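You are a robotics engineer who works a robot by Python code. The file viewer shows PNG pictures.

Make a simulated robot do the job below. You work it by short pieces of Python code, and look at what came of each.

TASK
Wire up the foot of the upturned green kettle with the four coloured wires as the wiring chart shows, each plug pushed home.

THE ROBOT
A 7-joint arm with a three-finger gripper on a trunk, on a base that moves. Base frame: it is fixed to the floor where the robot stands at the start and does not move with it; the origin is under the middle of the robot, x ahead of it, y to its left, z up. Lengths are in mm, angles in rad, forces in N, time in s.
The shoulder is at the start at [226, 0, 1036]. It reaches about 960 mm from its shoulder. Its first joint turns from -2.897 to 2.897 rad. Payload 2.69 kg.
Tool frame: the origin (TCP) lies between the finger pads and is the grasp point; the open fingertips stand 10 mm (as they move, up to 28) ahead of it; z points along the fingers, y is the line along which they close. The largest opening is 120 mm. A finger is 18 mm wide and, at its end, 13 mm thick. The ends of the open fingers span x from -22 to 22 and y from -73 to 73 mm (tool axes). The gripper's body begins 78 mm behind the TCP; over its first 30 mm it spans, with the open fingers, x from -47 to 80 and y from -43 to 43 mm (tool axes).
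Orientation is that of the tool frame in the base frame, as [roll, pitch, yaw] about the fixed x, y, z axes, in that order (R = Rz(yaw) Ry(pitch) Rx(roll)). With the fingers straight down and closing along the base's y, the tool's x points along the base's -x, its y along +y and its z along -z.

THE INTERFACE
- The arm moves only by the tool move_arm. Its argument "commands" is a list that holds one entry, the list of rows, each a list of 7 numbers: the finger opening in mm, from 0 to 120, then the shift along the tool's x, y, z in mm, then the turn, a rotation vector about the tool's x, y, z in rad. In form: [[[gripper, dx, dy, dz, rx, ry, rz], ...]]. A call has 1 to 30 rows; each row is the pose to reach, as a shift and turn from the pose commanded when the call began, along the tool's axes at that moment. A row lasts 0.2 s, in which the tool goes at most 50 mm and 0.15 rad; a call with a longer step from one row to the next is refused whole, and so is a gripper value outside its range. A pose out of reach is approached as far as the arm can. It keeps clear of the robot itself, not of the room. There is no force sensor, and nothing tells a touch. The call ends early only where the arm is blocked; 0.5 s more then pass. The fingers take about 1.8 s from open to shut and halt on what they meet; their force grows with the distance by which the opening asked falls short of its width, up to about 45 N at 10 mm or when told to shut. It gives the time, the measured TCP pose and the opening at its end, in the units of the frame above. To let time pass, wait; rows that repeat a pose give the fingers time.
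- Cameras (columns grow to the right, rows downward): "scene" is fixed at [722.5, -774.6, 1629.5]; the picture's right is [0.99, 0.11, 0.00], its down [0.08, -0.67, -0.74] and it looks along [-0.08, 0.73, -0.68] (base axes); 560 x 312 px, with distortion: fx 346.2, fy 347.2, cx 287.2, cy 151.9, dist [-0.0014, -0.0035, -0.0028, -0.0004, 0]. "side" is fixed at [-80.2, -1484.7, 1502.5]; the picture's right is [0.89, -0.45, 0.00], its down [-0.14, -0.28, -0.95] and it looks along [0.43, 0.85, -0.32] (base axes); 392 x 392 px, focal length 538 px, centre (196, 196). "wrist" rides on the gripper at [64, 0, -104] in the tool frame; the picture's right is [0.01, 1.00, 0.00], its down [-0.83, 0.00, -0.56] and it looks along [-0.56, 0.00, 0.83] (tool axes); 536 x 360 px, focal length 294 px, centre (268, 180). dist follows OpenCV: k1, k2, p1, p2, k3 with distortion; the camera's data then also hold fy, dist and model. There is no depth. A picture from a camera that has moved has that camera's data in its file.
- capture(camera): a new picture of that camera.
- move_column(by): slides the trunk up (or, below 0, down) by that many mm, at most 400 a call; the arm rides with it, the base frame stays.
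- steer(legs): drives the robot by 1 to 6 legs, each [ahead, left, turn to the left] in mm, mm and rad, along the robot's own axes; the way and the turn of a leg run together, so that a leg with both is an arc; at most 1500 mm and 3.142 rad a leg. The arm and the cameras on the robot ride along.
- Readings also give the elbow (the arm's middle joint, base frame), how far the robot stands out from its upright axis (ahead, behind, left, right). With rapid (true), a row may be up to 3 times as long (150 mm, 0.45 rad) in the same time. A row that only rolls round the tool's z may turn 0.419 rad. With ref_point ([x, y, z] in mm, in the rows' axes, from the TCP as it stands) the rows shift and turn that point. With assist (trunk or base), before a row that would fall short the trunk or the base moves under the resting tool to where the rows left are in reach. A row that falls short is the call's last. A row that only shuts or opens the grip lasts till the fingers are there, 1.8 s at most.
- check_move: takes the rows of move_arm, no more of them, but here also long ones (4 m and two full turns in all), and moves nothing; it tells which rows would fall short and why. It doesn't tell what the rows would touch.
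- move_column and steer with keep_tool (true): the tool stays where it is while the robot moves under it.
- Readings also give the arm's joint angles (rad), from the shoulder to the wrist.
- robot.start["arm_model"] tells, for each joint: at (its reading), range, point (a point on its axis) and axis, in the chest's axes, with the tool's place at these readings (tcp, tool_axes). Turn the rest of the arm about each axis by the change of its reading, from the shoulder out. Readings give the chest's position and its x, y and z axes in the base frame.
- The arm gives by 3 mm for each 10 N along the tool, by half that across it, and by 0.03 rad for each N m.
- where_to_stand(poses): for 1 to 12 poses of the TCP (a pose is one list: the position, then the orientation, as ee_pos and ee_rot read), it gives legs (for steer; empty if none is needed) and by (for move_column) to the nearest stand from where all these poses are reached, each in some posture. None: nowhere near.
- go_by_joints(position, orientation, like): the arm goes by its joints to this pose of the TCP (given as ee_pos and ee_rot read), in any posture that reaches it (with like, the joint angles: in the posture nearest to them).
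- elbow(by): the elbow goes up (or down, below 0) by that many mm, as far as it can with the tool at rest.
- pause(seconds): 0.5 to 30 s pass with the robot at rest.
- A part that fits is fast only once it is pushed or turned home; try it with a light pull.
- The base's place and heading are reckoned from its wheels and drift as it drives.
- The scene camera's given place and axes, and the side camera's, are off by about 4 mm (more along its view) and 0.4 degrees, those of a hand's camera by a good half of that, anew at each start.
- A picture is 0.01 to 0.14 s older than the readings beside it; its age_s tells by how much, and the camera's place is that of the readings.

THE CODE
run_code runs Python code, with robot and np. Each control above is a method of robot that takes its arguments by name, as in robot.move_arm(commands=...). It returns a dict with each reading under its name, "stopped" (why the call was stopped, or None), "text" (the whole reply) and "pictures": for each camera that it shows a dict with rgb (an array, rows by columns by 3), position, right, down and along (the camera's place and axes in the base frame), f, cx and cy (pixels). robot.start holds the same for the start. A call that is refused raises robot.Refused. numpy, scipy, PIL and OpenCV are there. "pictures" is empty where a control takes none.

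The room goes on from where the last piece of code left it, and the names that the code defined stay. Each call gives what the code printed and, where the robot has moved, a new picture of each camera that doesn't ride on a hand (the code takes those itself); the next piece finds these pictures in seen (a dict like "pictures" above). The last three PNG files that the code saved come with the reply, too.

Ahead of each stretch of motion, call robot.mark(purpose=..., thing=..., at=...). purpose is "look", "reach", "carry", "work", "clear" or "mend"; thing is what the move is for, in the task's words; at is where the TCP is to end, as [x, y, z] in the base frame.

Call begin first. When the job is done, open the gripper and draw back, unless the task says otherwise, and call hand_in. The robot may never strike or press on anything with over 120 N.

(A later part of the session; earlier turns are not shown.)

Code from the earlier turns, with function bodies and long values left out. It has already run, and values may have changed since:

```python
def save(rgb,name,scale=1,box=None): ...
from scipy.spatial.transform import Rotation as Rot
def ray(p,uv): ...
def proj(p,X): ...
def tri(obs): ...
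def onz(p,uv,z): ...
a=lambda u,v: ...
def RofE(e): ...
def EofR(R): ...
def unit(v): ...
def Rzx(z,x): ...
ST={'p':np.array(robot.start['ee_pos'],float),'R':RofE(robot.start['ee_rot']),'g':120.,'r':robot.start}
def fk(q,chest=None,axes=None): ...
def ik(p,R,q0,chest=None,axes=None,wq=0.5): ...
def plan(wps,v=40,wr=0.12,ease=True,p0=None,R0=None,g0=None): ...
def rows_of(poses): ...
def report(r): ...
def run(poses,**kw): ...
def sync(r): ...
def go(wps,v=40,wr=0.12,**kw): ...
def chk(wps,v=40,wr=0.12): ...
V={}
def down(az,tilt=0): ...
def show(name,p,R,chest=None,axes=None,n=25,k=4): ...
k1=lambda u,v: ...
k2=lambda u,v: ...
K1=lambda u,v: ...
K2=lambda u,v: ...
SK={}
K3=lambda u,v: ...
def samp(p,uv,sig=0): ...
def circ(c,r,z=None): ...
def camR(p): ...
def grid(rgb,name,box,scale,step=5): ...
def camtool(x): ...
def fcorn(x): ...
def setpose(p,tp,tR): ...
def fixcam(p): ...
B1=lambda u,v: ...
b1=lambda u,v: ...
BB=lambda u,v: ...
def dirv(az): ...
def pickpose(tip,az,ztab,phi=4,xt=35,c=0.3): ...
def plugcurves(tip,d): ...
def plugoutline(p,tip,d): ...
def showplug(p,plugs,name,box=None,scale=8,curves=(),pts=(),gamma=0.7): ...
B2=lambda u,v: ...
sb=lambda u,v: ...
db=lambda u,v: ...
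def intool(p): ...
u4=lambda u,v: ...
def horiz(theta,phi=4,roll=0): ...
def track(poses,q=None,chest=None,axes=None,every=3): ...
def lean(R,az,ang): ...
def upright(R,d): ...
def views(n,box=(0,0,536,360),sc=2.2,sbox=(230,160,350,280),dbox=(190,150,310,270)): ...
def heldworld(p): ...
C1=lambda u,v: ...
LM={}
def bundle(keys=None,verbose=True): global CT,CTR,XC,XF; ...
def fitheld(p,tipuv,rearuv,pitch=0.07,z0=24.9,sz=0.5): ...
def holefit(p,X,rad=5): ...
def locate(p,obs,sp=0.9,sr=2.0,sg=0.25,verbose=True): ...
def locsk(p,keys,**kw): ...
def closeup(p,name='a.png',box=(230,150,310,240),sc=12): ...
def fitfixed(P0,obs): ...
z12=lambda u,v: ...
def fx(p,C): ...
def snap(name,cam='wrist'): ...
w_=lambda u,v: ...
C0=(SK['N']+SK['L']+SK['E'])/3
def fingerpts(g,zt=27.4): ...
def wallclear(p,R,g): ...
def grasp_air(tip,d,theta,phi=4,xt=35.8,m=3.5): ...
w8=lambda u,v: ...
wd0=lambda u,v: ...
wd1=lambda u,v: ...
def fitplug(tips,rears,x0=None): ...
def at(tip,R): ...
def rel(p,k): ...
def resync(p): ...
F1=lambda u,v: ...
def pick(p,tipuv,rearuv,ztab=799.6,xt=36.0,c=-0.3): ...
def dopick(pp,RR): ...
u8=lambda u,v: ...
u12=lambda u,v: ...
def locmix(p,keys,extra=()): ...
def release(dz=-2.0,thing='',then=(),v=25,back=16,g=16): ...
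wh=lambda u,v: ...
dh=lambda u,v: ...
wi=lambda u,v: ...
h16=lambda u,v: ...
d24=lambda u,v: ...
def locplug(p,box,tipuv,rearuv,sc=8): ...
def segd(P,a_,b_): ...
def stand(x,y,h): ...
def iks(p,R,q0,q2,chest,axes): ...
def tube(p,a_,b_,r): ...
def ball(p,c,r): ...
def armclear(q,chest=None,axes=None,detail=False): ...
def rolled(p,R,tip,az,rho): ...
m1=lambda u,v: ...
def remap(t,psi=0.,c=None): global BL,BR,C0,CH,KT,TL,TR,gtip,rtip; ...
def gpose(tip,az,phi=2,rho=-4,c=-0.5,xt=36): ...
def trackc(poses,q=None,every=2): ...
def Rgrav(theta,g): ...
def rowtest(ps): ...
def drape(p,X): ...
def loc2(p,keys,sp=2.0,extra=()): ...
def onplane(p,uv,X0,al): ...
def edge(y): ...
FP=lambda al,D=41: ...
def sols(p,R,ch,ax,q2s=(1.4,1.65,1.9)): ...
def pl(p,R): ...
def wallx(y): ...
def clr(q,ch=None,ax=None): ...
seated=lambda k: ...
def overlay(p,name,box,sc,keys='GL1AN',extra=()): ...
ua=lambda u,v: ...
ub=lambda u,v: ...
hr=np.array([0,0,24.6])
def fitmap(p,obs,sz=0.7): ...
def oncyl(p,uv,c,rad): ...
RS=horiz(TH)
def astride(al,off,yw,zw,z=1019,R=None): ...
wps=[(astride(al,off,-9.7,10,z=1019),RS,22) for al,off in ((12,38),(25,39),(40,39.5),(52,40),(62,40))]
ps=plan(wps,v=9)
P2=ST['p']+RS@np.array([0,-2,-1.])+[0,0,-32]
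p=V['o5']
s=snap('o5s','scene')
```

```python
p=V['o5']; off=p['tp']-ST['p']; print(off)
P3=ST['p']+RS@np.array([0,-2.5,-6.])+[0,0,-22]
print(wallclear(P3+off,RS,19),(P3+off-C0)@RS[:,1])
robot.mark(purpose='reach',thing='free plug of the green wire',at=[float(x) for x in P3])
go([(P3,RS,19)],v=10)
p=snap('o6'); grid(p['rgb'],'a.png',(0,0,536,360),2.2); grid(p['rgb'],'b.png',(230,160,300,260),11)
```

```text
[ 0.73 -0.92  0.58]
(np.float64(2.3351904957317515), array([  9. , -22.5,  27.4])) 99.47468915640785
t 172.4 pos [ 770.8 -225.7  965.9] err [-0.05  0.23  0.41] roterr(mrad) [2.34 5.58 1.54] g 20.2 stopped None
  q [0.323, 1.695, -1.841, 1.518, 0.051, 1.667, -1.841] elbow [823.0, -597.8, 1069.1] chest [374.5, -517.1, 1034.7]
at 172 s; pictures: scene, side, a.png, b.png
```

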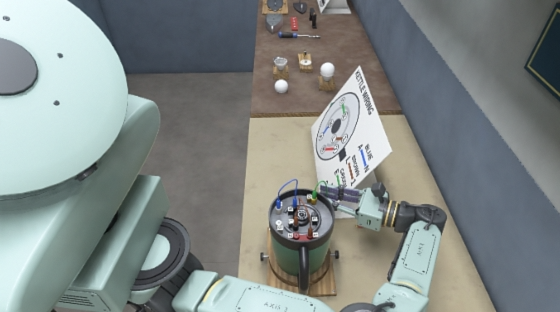

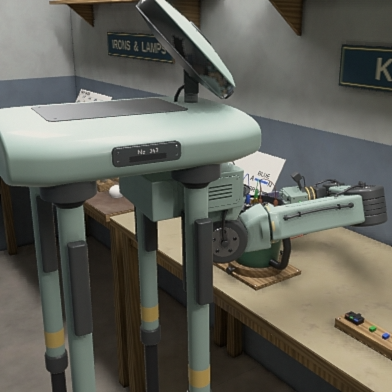

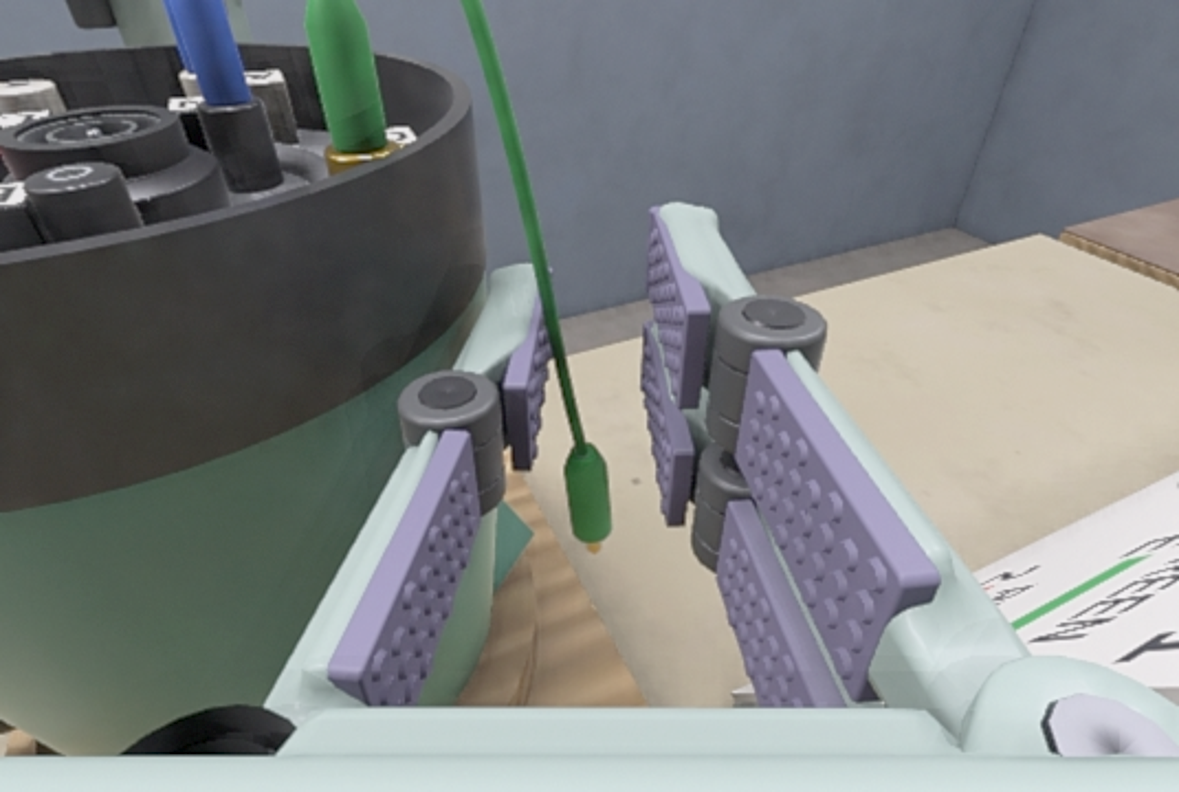

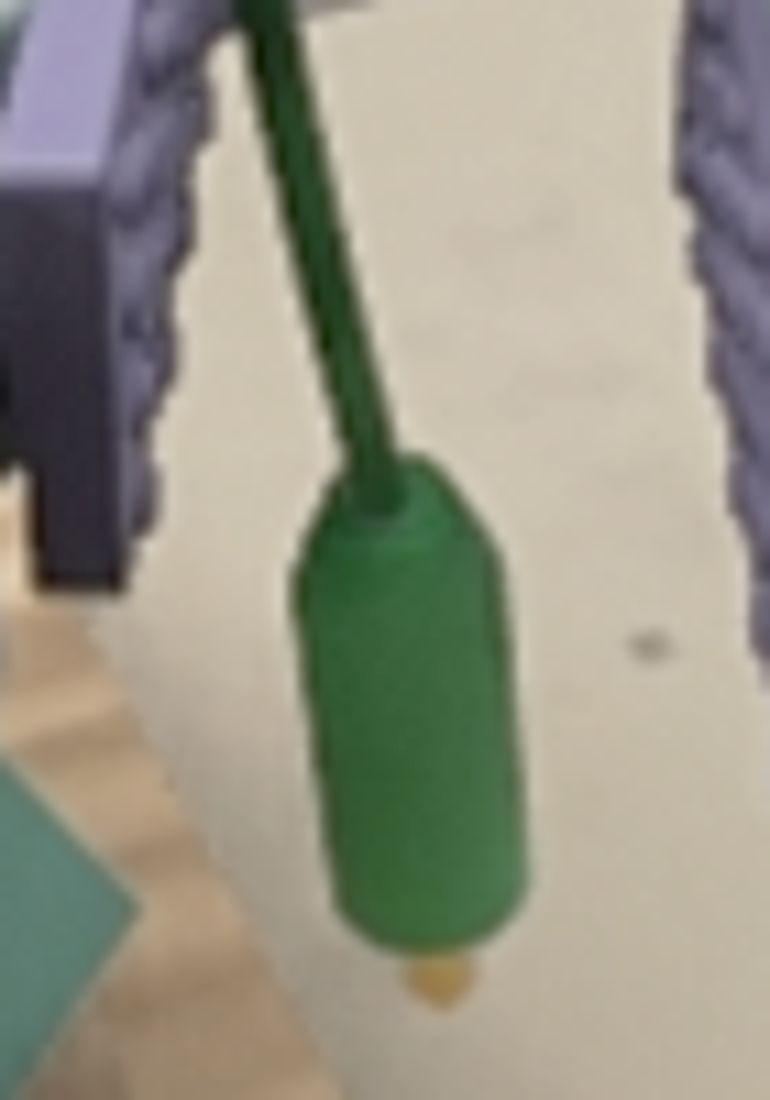

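```python
def widths(p,uv0,uv1,n=7,half=16):
    """sub-pixel left/right edges of the plug body between two axis pixels"""
    from scipy.ndimage import map_coordinates
    im=p['rgb'].astype(float); a=np.array(uv0,float); b=np.array(uv1,float); t=unit(np.r_[b-a,0])[:2]; nn=np.array([t[1],-t[0]]); out=[]
    g=im[...,0]*0.6+im[...,2]*0.4
    for s in np.linspace(0,1,n):
        c=a+(b-a)*s; x=np.arange(-half,half+.01,0.1); P=c+x[:,None]*nn
        v=map_coordinates(g,[P[:,1]-0.5,P[:,0]-0.5],order=3); dv=np.gradient(v)
        i=np.argmin(dv[:len(x)//2]); j=len(x)//2+np.argmax(dv[len(x)//2:]); out.append((c+x[i]*nn,c+x[j]*nn,x[j]-x[i]))
    return out
for nm,a_,b_ in (('o2',(200+512/7,170+850/7),(200+514/7,170+905/7)),('o3',(200+300/4,50+905/4),(200+301/4,50+960/4)),('o4',(245+452/12,230+400/12),(245+452/12,230+640/12)),('o5',(240+432/12,200+440/12),(240+458/12,200+650/12)),('o6',(230+403/11,160+610/11),(230+430/11,160+860/11))):
    w=widths(V[nm],a_,b_,half=13); print(nm,np.round([x[2] for x in w],1),np.mean([x[2] for x in w]))
rear0=np.array([776.63,-255.43,941.24])
for nm in ('o2','o3'): print(nm,9.5*294/((rear0-[0,0,14.5]-V[nm]['position'])@V[nm]['along']))
```

```text
o2 [ 9.9  9.8  9.7  9.1 14.9 14.8  8.9] 11.014285714285673
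o3 [16.5 16.2 16.  16.1 15.8 17.8 17.9] 16.614285714285657
o4 [16.1 16.  15.4 15.2 15.  14.9 14.8] 15.342857142857087
o5 [17.8 17.8 17.2 17.7 17.  16.9 16.6] 17.285714285714224
o6 [19.8 19.8 19.4 19.  19.  18.9 18.1] 19.142857142857075
o2 9.401071934687927
o3 15.04635210021298
at 172 s; pictures: none, as the robot has not moved
```

```python
p=V['o6']; setpose(p,*p['prior']); print(p['tp'],p['ee_p'])
h,s_=holefit(p,np.array([69/2.2,174/2.2])); print(h,s_,proj(p,SK['E']))
locate(p,[(SK['E'],h),(LM['ctr'],np.array([95/2.2,131/2.2]))],sp=1.2,sg=0.5)
for z in (936,939,942,945):
    X=onz(p,(230+383/11,160+503/11),z); v=X-SK['G']; print(X,'off %.1f dir %.1f r %.1f'%(np.linalg.norm(v[:2]),np.degrees(np.arctan2(v[1],v[0])),np.linalg.norm((X-C0)[:2])),p['tR'].T@(X-p['tp']),'w %.1f'%(9.5*294/((X-[0,0,14.5]-p['position'])@p['along'])))
p5=V['o5']; a_=proj(p5,SK['G']+[0,0,17]); b_=proj(p5,SK['G']+[0,0,4]); w=widths(p5,a_,b_,half=17); print(np.round([x[2] for x in w],1),[round(9.5*294/((SK['G']+[0,0,z]-p5['position'])@p5['along']),1) for z in (17,10,4)])
s=snap('o6s','scene'); grid(s['rgb'],'c.png',(295,165,365,225),14)
overlay(p,'a.png',(0,0,290,240),4)
```

```text
[ 771.15 -225.61  965.8 ] [ 770.8 -225.7  965.9]
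[31.24 78.79] 75.53025613920845 [30.63 77.14]
pose shift [-0.35 -0.18  0.45 -0.1   0.04  0.48] resid [ 0.33 -0.17 -0.42  0.16]
[ 759.84 -226.18  936.  ] off 43.4 dir 54.0 r 99.6 [-29.53  -3.6   12.28] w 17.9
[ 762.99 -227.09  939.  ] off 44.6 dir 50.0 r 100.5 [-26.74  -3.55   8.82] w 18.4
[ 766.14 -228.01  942.  ] off 46.0 dir 46.3 r 101.5 [-23.95  -3.5    5.35] w 19.0
[ 769.29 -228.92  945.  ] off 47.6 dir 42.8 r 102.6 [-21.17  -3.46   1.89] w 19.6
[23.2 23.1 25.6 22.9 23.1 23.7 23.2] [np.float64(23.6), np.float64(22.8), np.float64(22.1)]
at 173 s; pictures: c.png, a.png
```

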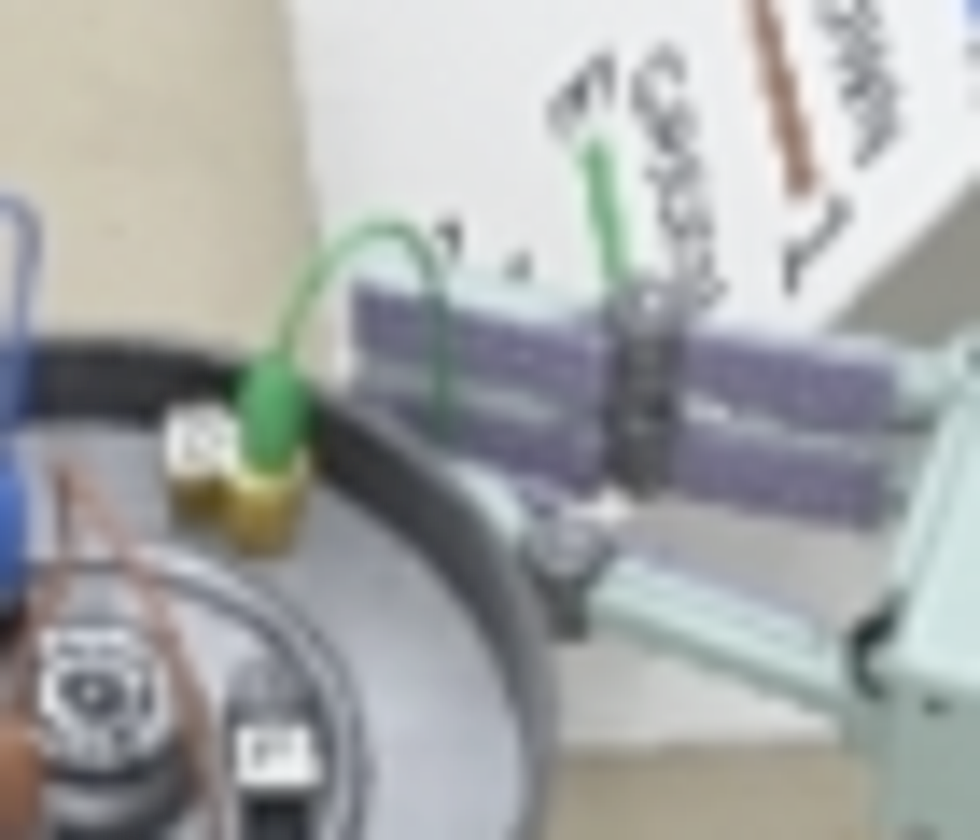

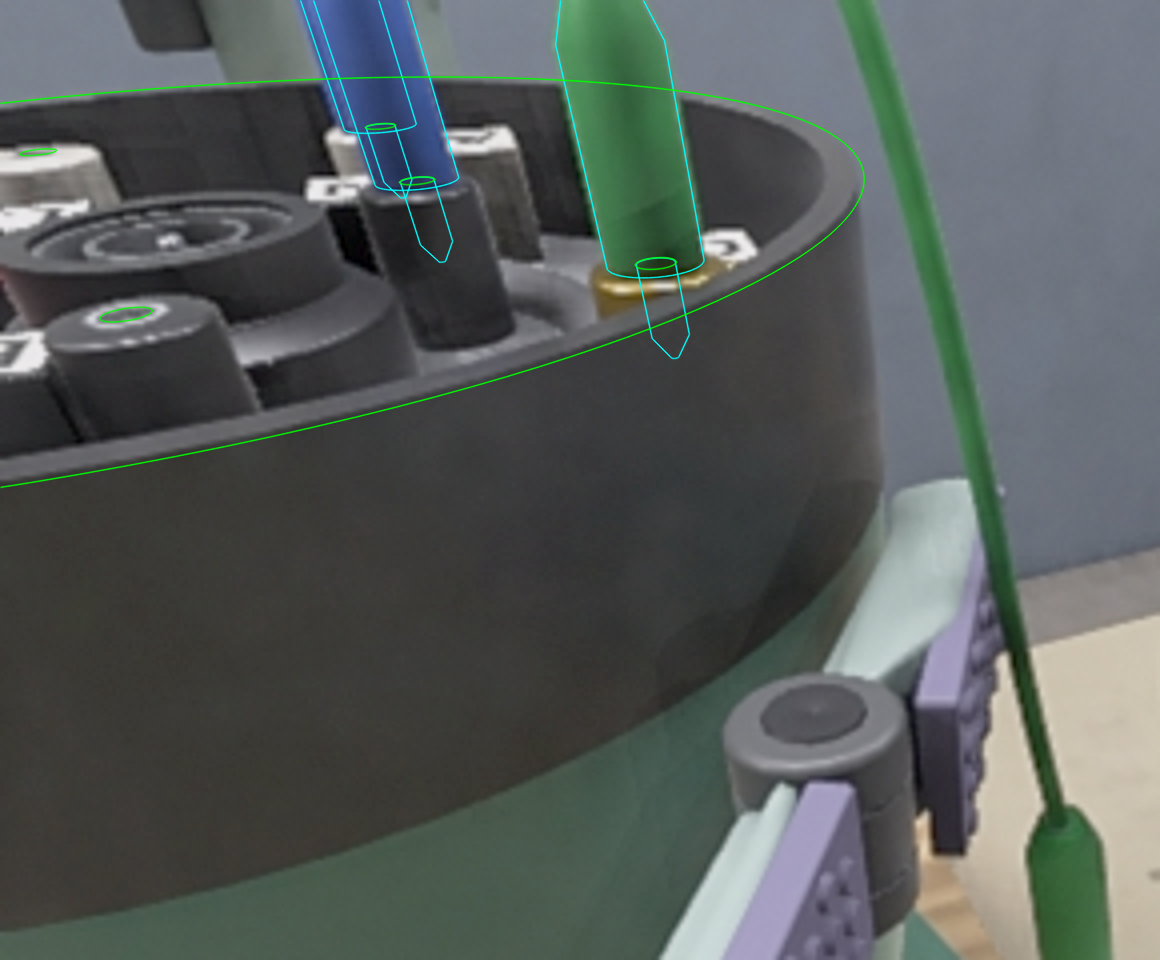

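```python
def plugfrom(p,rearuv,tipuv,zr):
    rr=onz(p,rearuv,zr); o,dd=ray(p,np.array(tipuv,float)); b=(o-rr)@dd; disc=b*b-((o-rr)@(o-rr)-34.3**2)
    t=o+dd*(-b+np.sqrt(max(disc,0))); d=unit(t-rr)
    print('rear tool',p['tR'].T@(rr-p['tp']),'tip tool',p['tR'].T@(t-p['tp']),'d tool',p['tR'].T@d,'d',d,'disc',round(disc)); return t,d
p=V['o6']
tip,d=plugfrom(p,(230+383/11,160+503/11),(230+443/11,160+1008/11),941.5)
showplug(p,[(tip,d)],'a.png',(230,160,300,260),11)
t5,d5=plugfrom(V['o5'],(240+410/12,200+335/12),(240+472/12,200+785/12),942)
showplug(V['o5'],[(t5,d5)],'b.png',(240,200,310,280),12)
```

```text
rear tool [-24.42  -3.51   5.93] tip tool [-58.49  -0.68   8.64] d tool [-0.99  0.08  0.08] d [ 0.01  0.08 -1.  ] disc 727
rear tool [-44.93   1.3   12.78] tip tool [-78.85   4.98  16.35] d tool [-0.99  0.11  0.1 ] d [-0.01  0.11 -0.99] disc 806
at 173 s; pictures: a.png, b.png
```

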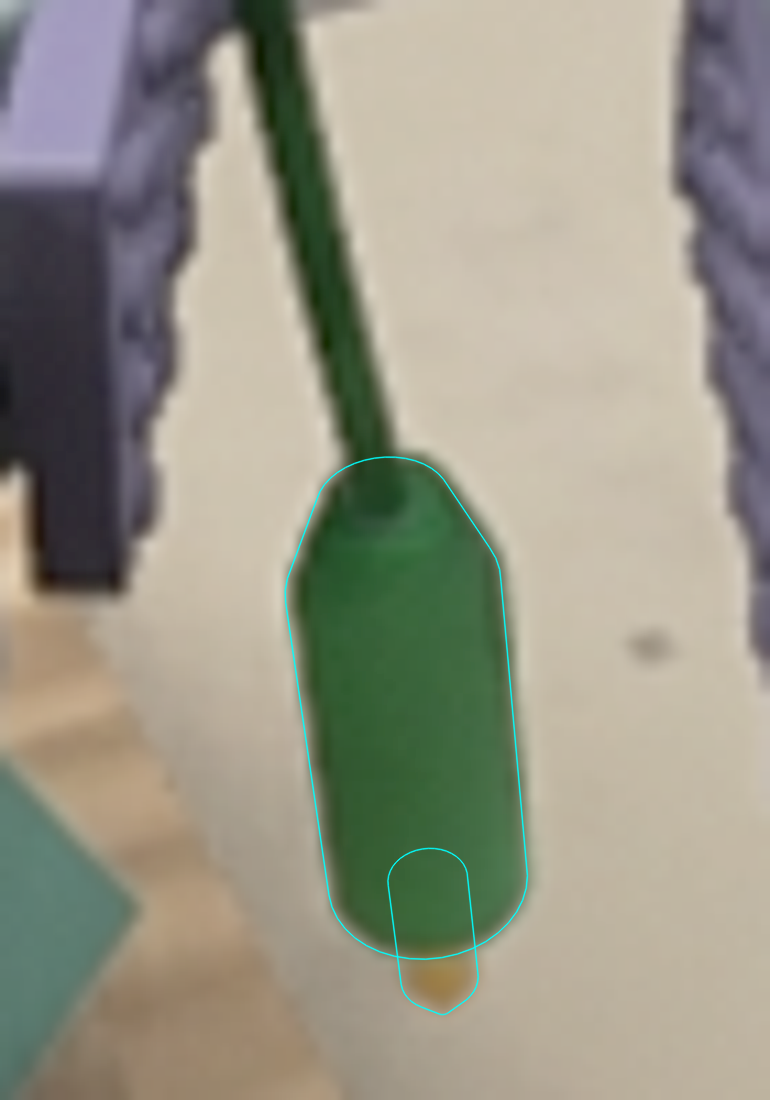

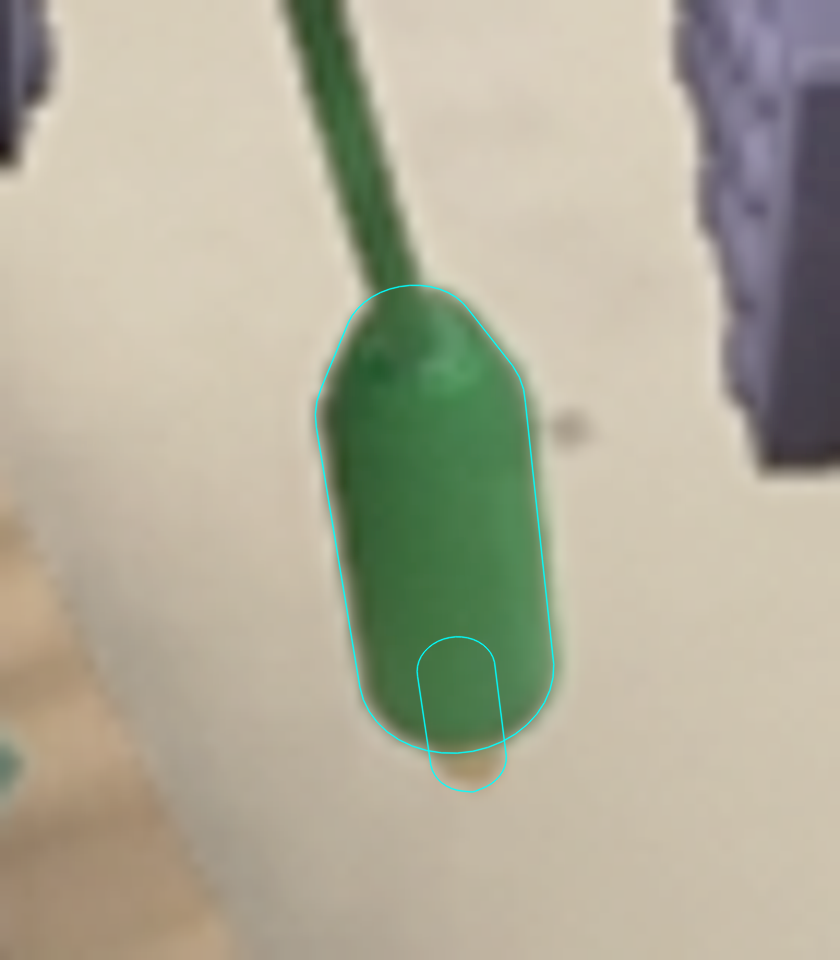

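```python
p=V['o6']; off=p['tp']-ST['p']; print(off)
P4=ST['p']+RS@np.array([-22.5,-1.0,-6.])
print(wallclear(P4+off,RS,20),P4)
robot.mark(purpose='reach',thing='free plug of the green wire',at=[float(x) for x in P4])
go([(P4,RS,19)],v=7)
p=snap('o7'); grid(p['rgb'],'a.png',(0,0,536,360),2.2); grid(p['rgb'],'b.png',(230,130,300,230),11)
s=snap('o7s','scene'); grid(s['rgb'],'c.png',(295,165,365,225),14)
```

```text
[-0.04  0.14  0.76]
(np.float64(2.5375708542838424), array([  9. , -23. ,  27.4])) [ 777.78 -229.1   943.46]
t 174.1 pos [ 777.8 -229.6  944.3] err [ 0.02 -0.5   0.84] roterr(mrad) [ 3.    4.35 -0.42] g 20.2 stopped None
  q [0.318, 1.655, -1.859, 1.489, 0.012, 1.681, -1.862] elbow [825.1, -598.0, 1053.5] chest [374.5, -517.2, 1034.8]
at 174 s; pictures: scene, side, a.png, b.png, c.png
```

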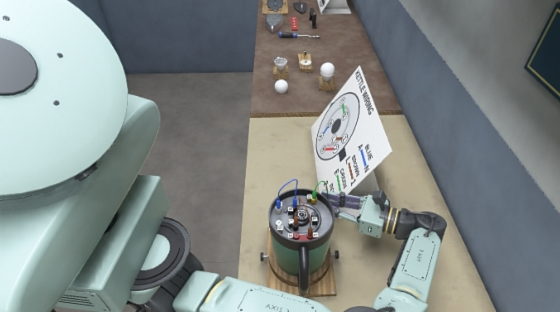

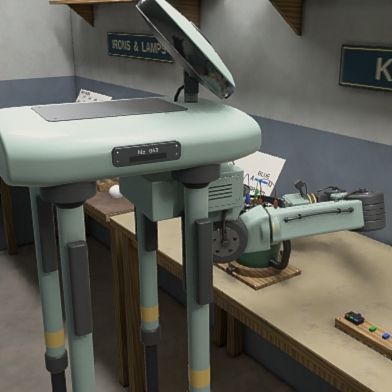

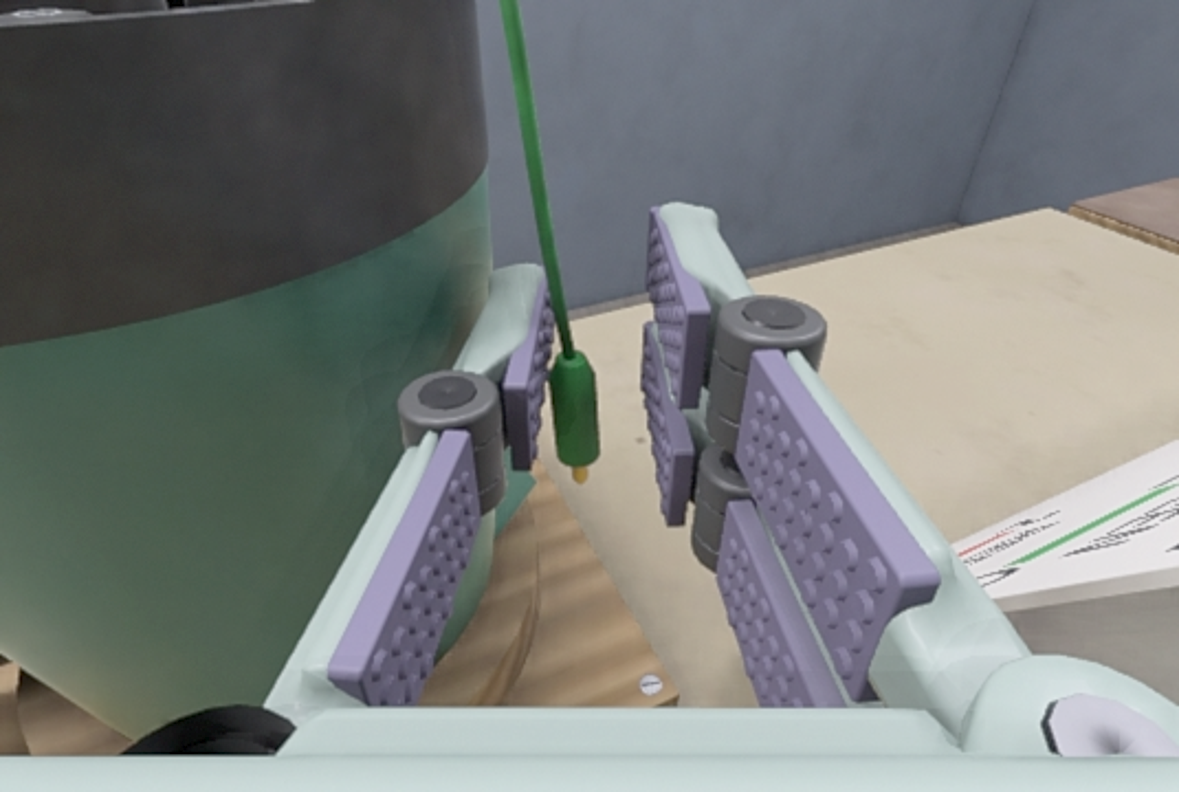

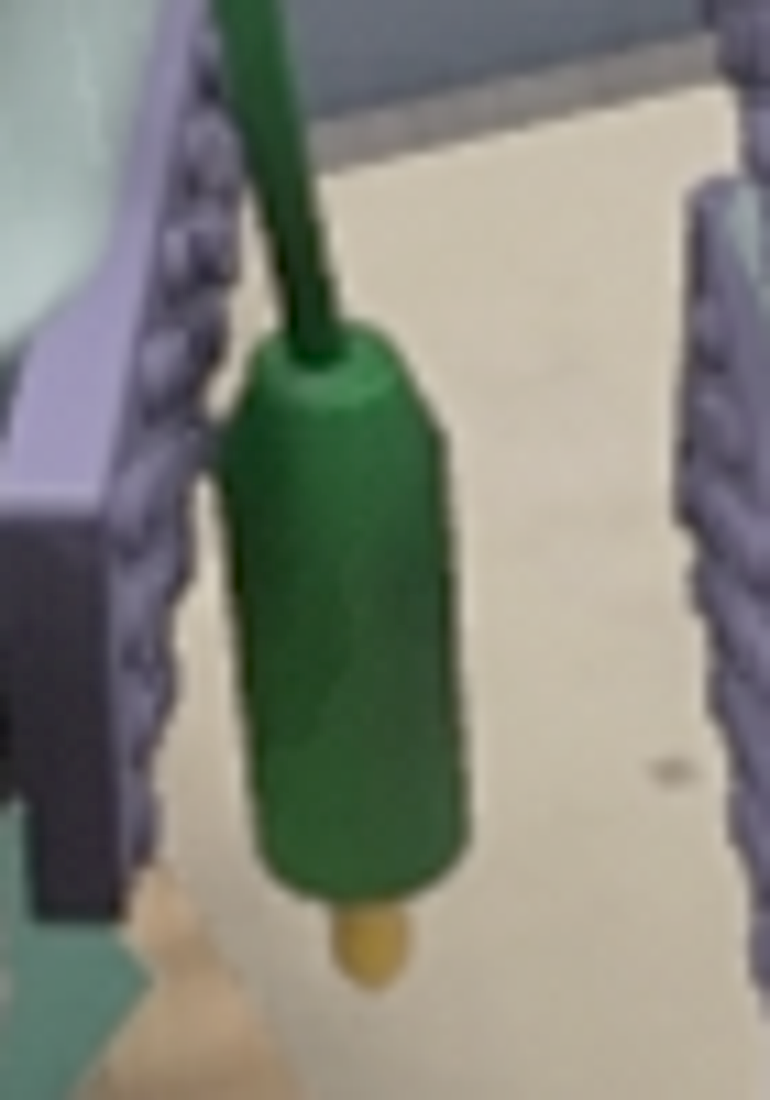

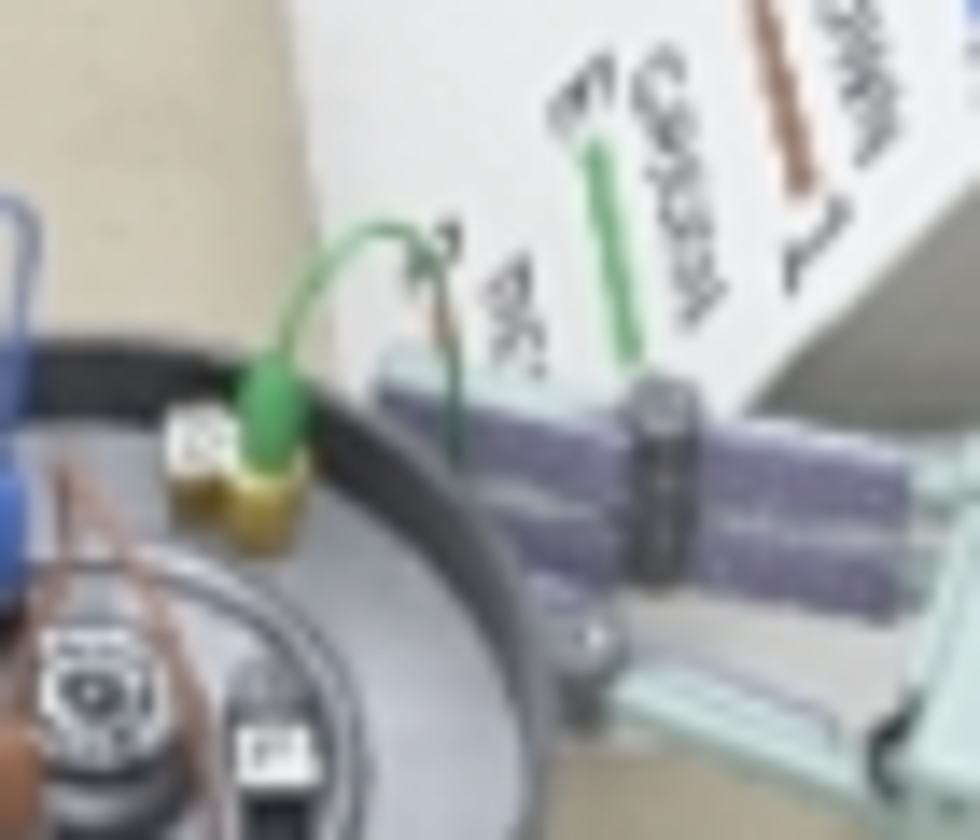

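```python
p=V['o7']; setpose(p,*p['prior']); print(p['tp'])
uo=lambda u,v:np.array([230+u/11,130+v/11])
w=widths(p,uo(338,500),uo(362,800),half=13); print(np.round([x[2] for x in w],1),np.mean([x[2] for x in w]))
for z in (939,940.5,942):
    tip,d=plugfrom(p,uo(326,356),uo(374,990),z); print('   w',9.5*294/((tip-19.5*d-p['position'])@p['along']))
tip,d=plugfrom(p,uo(326,356),uo(374,990),941)
showplug(p,[(tip,d)],'a.png',(230,130,300,230),11)
```

```text
[ 777.57 -229.16  943.63]
[21.7 21.5 21.4 20.8 20.6 20.5 20.1] 20.94285714285707
rear tool [-3.9  -5.83 11.28] tip tool [-38.15  -4.03  11.36] d tool [-1.    0.05  0.  ] d [ 0.08  0.03 -1.  ] disc 518
   w 19.927161654734004
rear tool [-2.54 -5.76  8.98] tip tool [-36.79  -4.01   9.83] d tool [-1.    0.05  0.02] d [ 0.05  0.04 -1.  ] disc 544
   w 20.273553514189228
rear tool [-1.19 -5.68  6.67] tip tool [-35.41  -3.98   8.27] d tool [-1.    0.05  0.05] d [ 0.03  0.04 -1.  ] disc 570
   w 20.633832486832684
rear tool [-2.09 -5.73  8.21] tip tool [-36.33  -4.     9.31] d tool [-1.    0.05  0.03] d [ 0.05  0.04 -1.  ] disc 553
at 174 s; pictures: a.png
```

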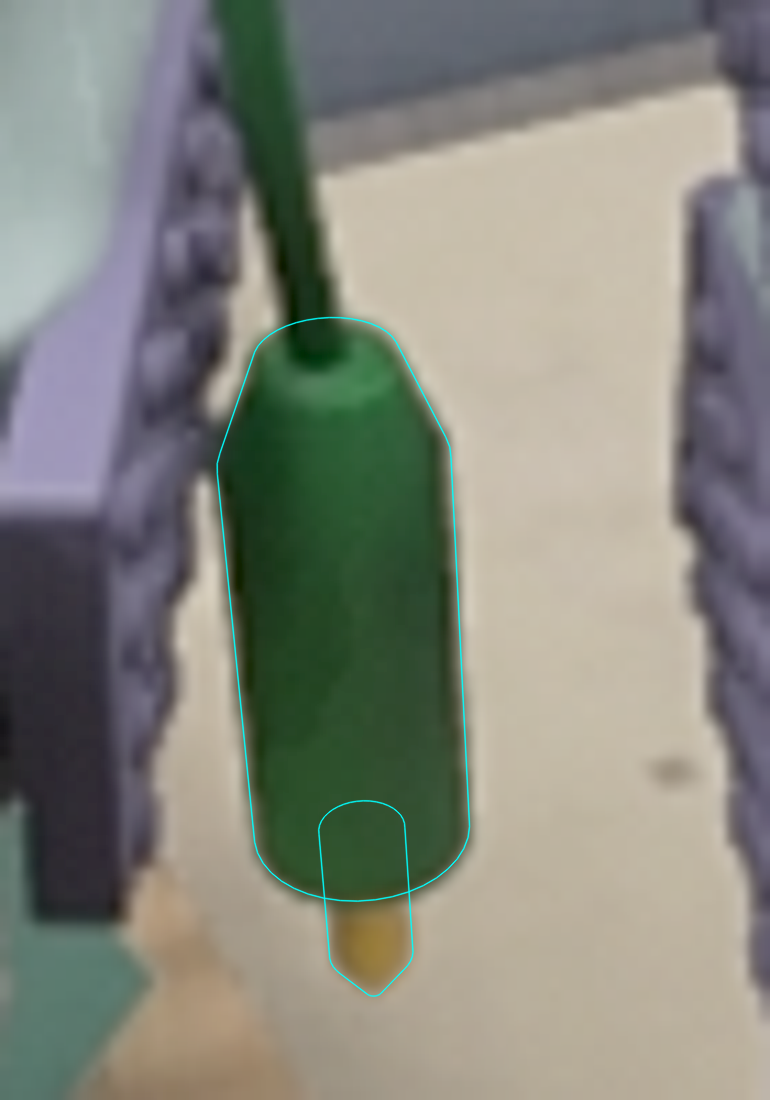

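```python
P5=ST['p']+[0,0,-0.9]
robot.mark(purpose='reach',thing='free plug of the green wire',at=[float(x) for x in P5])
run([(P5,RS,19),(P5,RS,3)])
p=snap('o8'); grid(p['rgb'],'a.png',(0,0,536,360),2.2); grid(p['rgb'],'b.png',(230,130,300,230),11); print(p['tp'])
```

```text
t 175.3 pos [ 776.6 -227.7  941.5] err [-1.18  1.4  -1.06] roterr(mrad) [2.99 4.35 1.58] g 8.8 stopped None
  q [0.316, 1.651, -1.859, 1.487, 0.01, 1.681, -1.862] elbow [827.7, -598.1, 1051.1] chest [374.5, -517.2, 1034.9]
[ 776.42 -227.89  942.01]
at 175 s; pictures: scene, side, a.png, b.png
```

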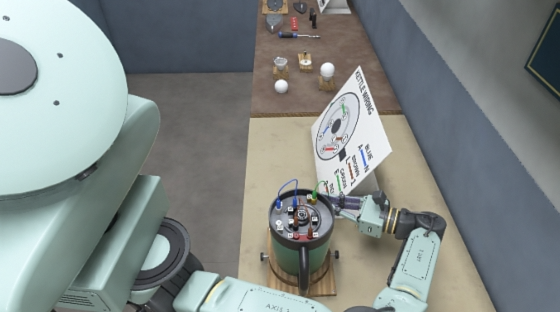

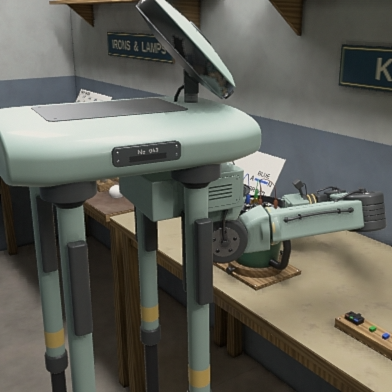

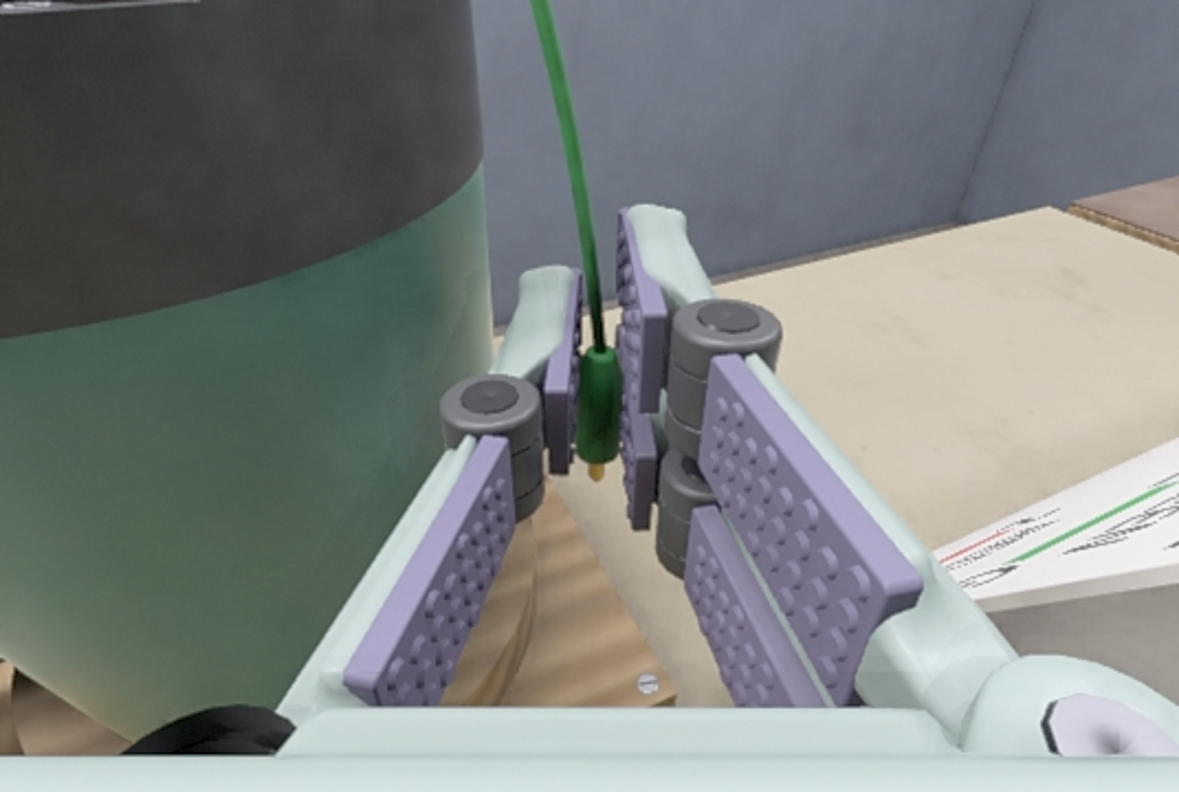

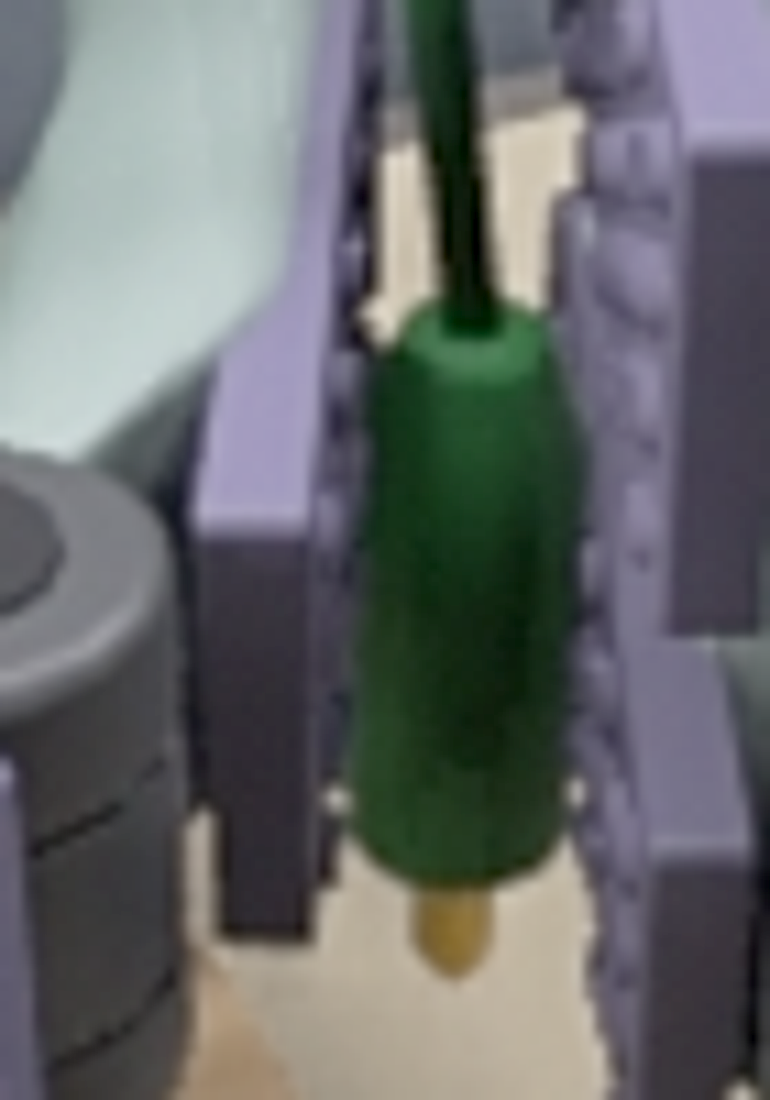

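```python
p=V['o8']
w=widths(p,uo(464,740),uo(460,820),n=4,half=13); print([round(x[2],1) for x in w])
for z in (940.5,941.7,943):
    tip,d=plugfrom(p,uo(474,330),uo(453,980),z); print('   w',9.5*294/((tip-12*d-p['position'])@p['along']))
tip,d=plugfrom(p,uo(474,330),uo(453,980),941.5)
HELD=(p['tR'].T@(tip-p['tp']),p['tR'].T@d); print(HELD)
showplug(p,[(tip,d)],'a.png',(230,130,300,230),11)
RE=upright(horiz(152),HELD[1]); RA=upright(horiz(160),HELD[1])
t0=ST['p']+RS@HELD[0]; print(t0,RE[:,2],RE[:,1])
wps=[at(t0+[3,2,60],RS),at(t0+[5,-2,100],RS),at([777,-250,1020],RA),at([770,-288,1020],RA),at(SK['E']+[12,-3,16],RE),at(SK['E']+[0,0,9],RE)]
ps=plan(wps,v=22); trackc(ps); rowtest(ps)
```

```text
[np.float64(22.8), np.float64(22.9), np.float64(20.3), np.float64(19.0)]
rear tool [-0.97  0.12  8.36] tip tool [-35.26  -0.39   8.81] d tool [-1.   -0.01  0.01] d [ 0.05 -0.03 -1.  ] disc 529
   w 19.878987725152978
rear tool [0.11 0.09 6.49] tip tool [-34.17  -0.41   7.56] d tool [-1.   -0.01  0.03] d [ 0.03 -0.02 -1.  ] disc 550
   w 20.14016363912796
rear tool [1.28 0.05 4.46] tip tool [-32.97  -0.43   6.21] d tool [-1.   -0.01  0.05] d [ 0.01 -0.02 -1.  ] disc 573
   w 20.432790262525824
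rear tool [-0.07  0.09  6.8 ] tip tool [-34.35  -0.41   7.77] d tool [-1.   -0.01  0.03] d [ 0.03 -0.02 -1.  ] disc 547
(array([-34.35,  -0.41,   7.77]), array([-1.  , -0.01,  0.03]))
[ 772.54 -227.92  907.75] [-0.88  0.47 -0.03] [0.47 0.88 0.01]
0 [ 778. -229.  950.] [0.32, 1.66, -1.85, 1.49, 0.02, 1.68, -1.85] err 0.0 [44. 44.]
2 [ 780. -228.  986.] [0.33, 1.71, -1.81, 1.5, 0.06, 1.69, -1.81] err 0.0 [44. 47.]
4 [ 782. -229. 1027.] [0.34, 1.77, -1.76, 1.5, 0.12, 1.71, -1.76] err 0.0 [51. 52.]
6 [ 783. -253. 1055.] [0.43, 1.79, -1.73, 1.56, 0.17, 1.7, -1.74] err 0.0 [83. 54.]
8 [ 774. -293. 1054.] [0.55, 1.8, -1.72, 1.65, 0.17, 1.7, -1.76] err 0.0 [124.  44.]
10 [ 749. -312. 1047.] [0.71, 1.82, -1.72, 1.84, 0.18, 1.56, -1.79] err 0.0 [158.  21.]
11 [ 743. -311. 1043.] [0.72, 1.82, -1.72, 1.86, 0.17, 1.54, -1.79] err 0.0 [157.  16.]
every row is in reach
at 175 s; pictures: scene, side, a.png
```

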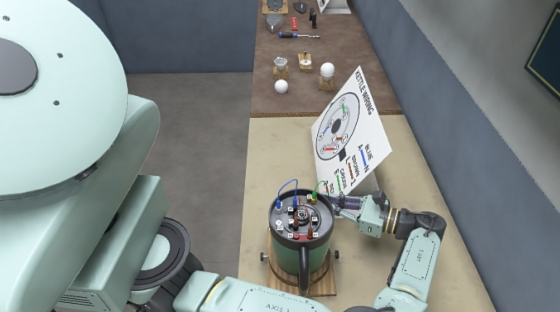

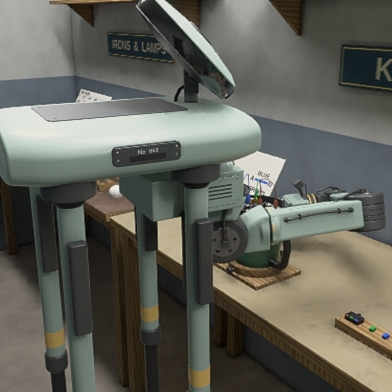

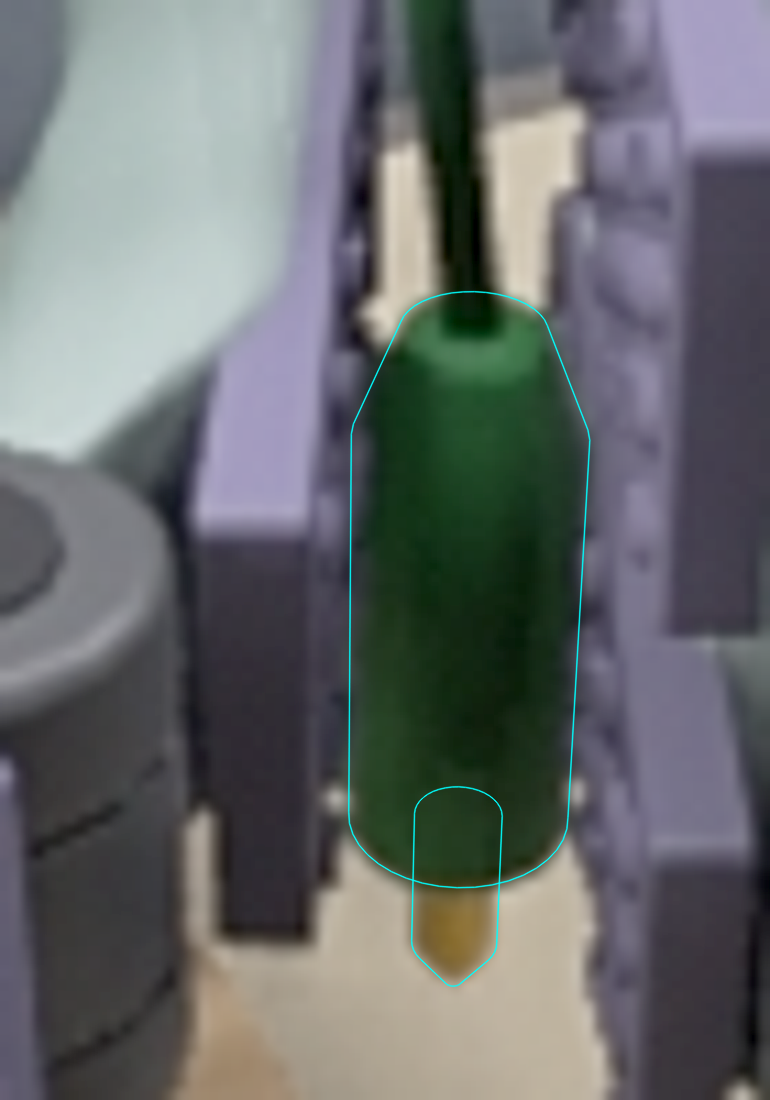

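```python
def pitched(R,a): return R@Rot.from_rotvec([0,-a,0]).as_matrix()
RE=pitched(upright(horiz(152),HELD[1]),0.035); RA=pitched(upright(horiz(160),HELD[1]),0.035); print(RE[:,2])
wps=[at(t0+[3,2,60],RS),at(t0+[5,-2,100],RS),at([777,-250,1020],RA),at([770,-288,1020],RA),at(SK['E']+[12,-3,17],RE),at(SK['E']+[0,0,10],RE)]
robot.mark(purpose='carry',thing='green plug to socket E',at=[float(x) for x in wps[-1][0]])
go(wps,v=22)
p=views('o9',sbox=(275,165,365,255),dbox=(220,150,320,250))
```

```text
[-0.88  0.47 -0.06]
t 178.1 pos [ 742.9 -310.3 1045.8] err [ 0.88 -0.05  1.53] roterr(mrad) [6.46 2.88 5.45] g 8.8 stopped None
  q [0.717, 1.847, -1.716, 1.861, 0.173, 1.545, -1.803] elbow [757.4, -722.6, 1125.4] chest [374.5, -517.1, 1035.1]
at 178 s; pictures: scene, side, a.png, b.png, c.png
```

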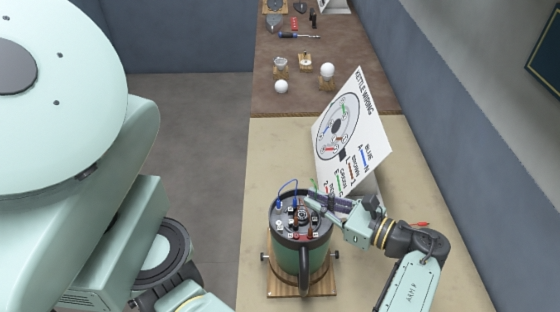

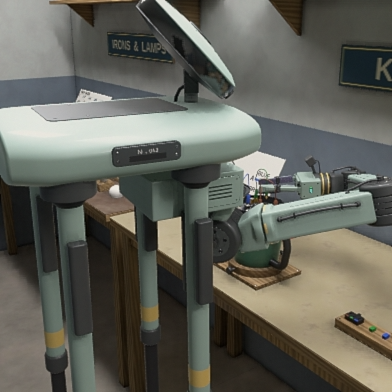

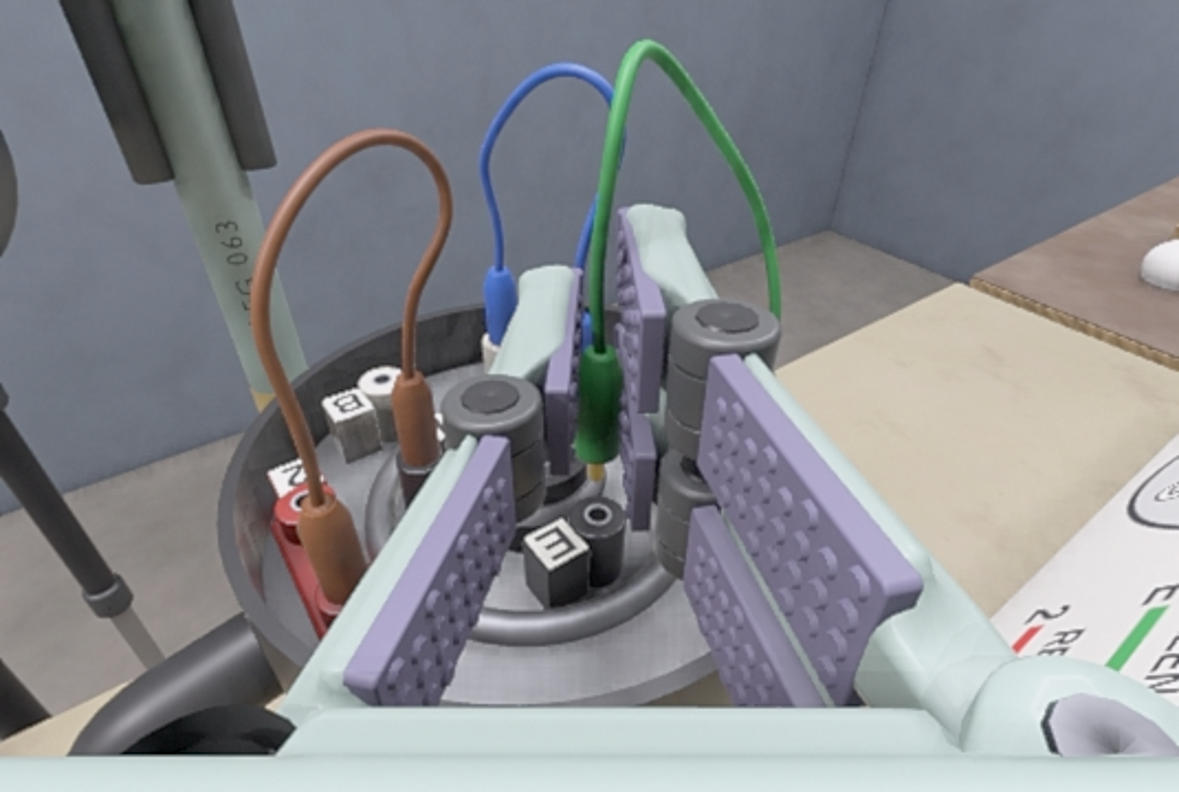

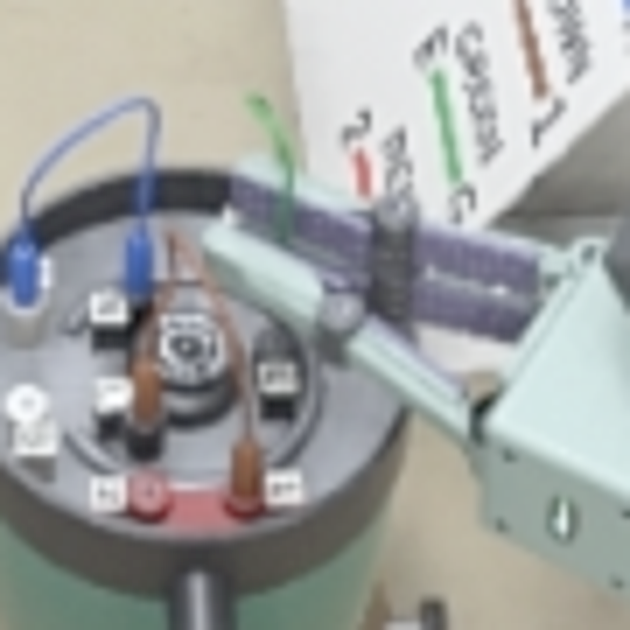

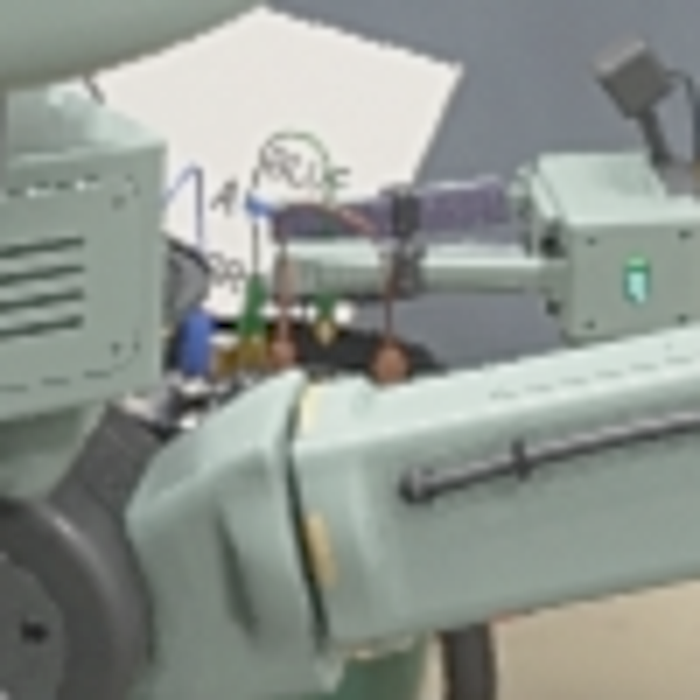

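```python
p=V['o9']; loc2(p,'EB',sp=1.2,extra=[(SK['L']+hr,np.array([409/2.2,377/2.2])),(SK['1']+hr,np.array([318/2.2,504/2.2]))]); e=rel(p,'E')
closeup(p,'a.png',box=(230,140,310,260),sc=9)
def avg(cam,n=8):
    q=snap('tmp',cam); im=np.mean([snap('tmp',cam)['rgb'].astype(float) for i in range(n)],0); q=dict(q); q['rgb']=np.round(im).astype(np.uint8); return q
dd=avg('side'); ss=avg('scene')
def fingerlines(p,g=8.8):
    L=[]
    for (x0,x1,s_) in [(-9,9,-1),(-22,-4,1),(4,22,1)]:
        y=s_*(g/2); L.append(np.array([p['tp']+p['tR']@np.array(v) for v in [(x0,y,-2.5),(x0,y,27.4),(x1,y,27.4),(x1,y,-2.5),(x0,y,-2.5)]]))
    return L
showplug(dd,[heldworld(p)]+[seated(k) for k in 'GL1N'],'b.png',(243,170,285,210),24,curves=fingerlines(p)[1:])
showplug(ss,[heldworld(p)]+[seated(k) for k in 'L1N'],'c.png',(290,180,340,240),17,curves=fingerlines(p)[1:])
```

```text
E [271.73 233.84] 100; B [173.6  172.45] 119; pose shift [-0.32 -0.35 -0.26 -1.47  1.13 -1.35] resid [-0.73 -0.19  0.38 -0.14  0.    0.46  0.28 -0.12]

tip-socket [-0.41 -0.45 10.82] offset [-0.3  -0.63  0.79]
at 178 s; pictures: a.png, b.png, c.png
```

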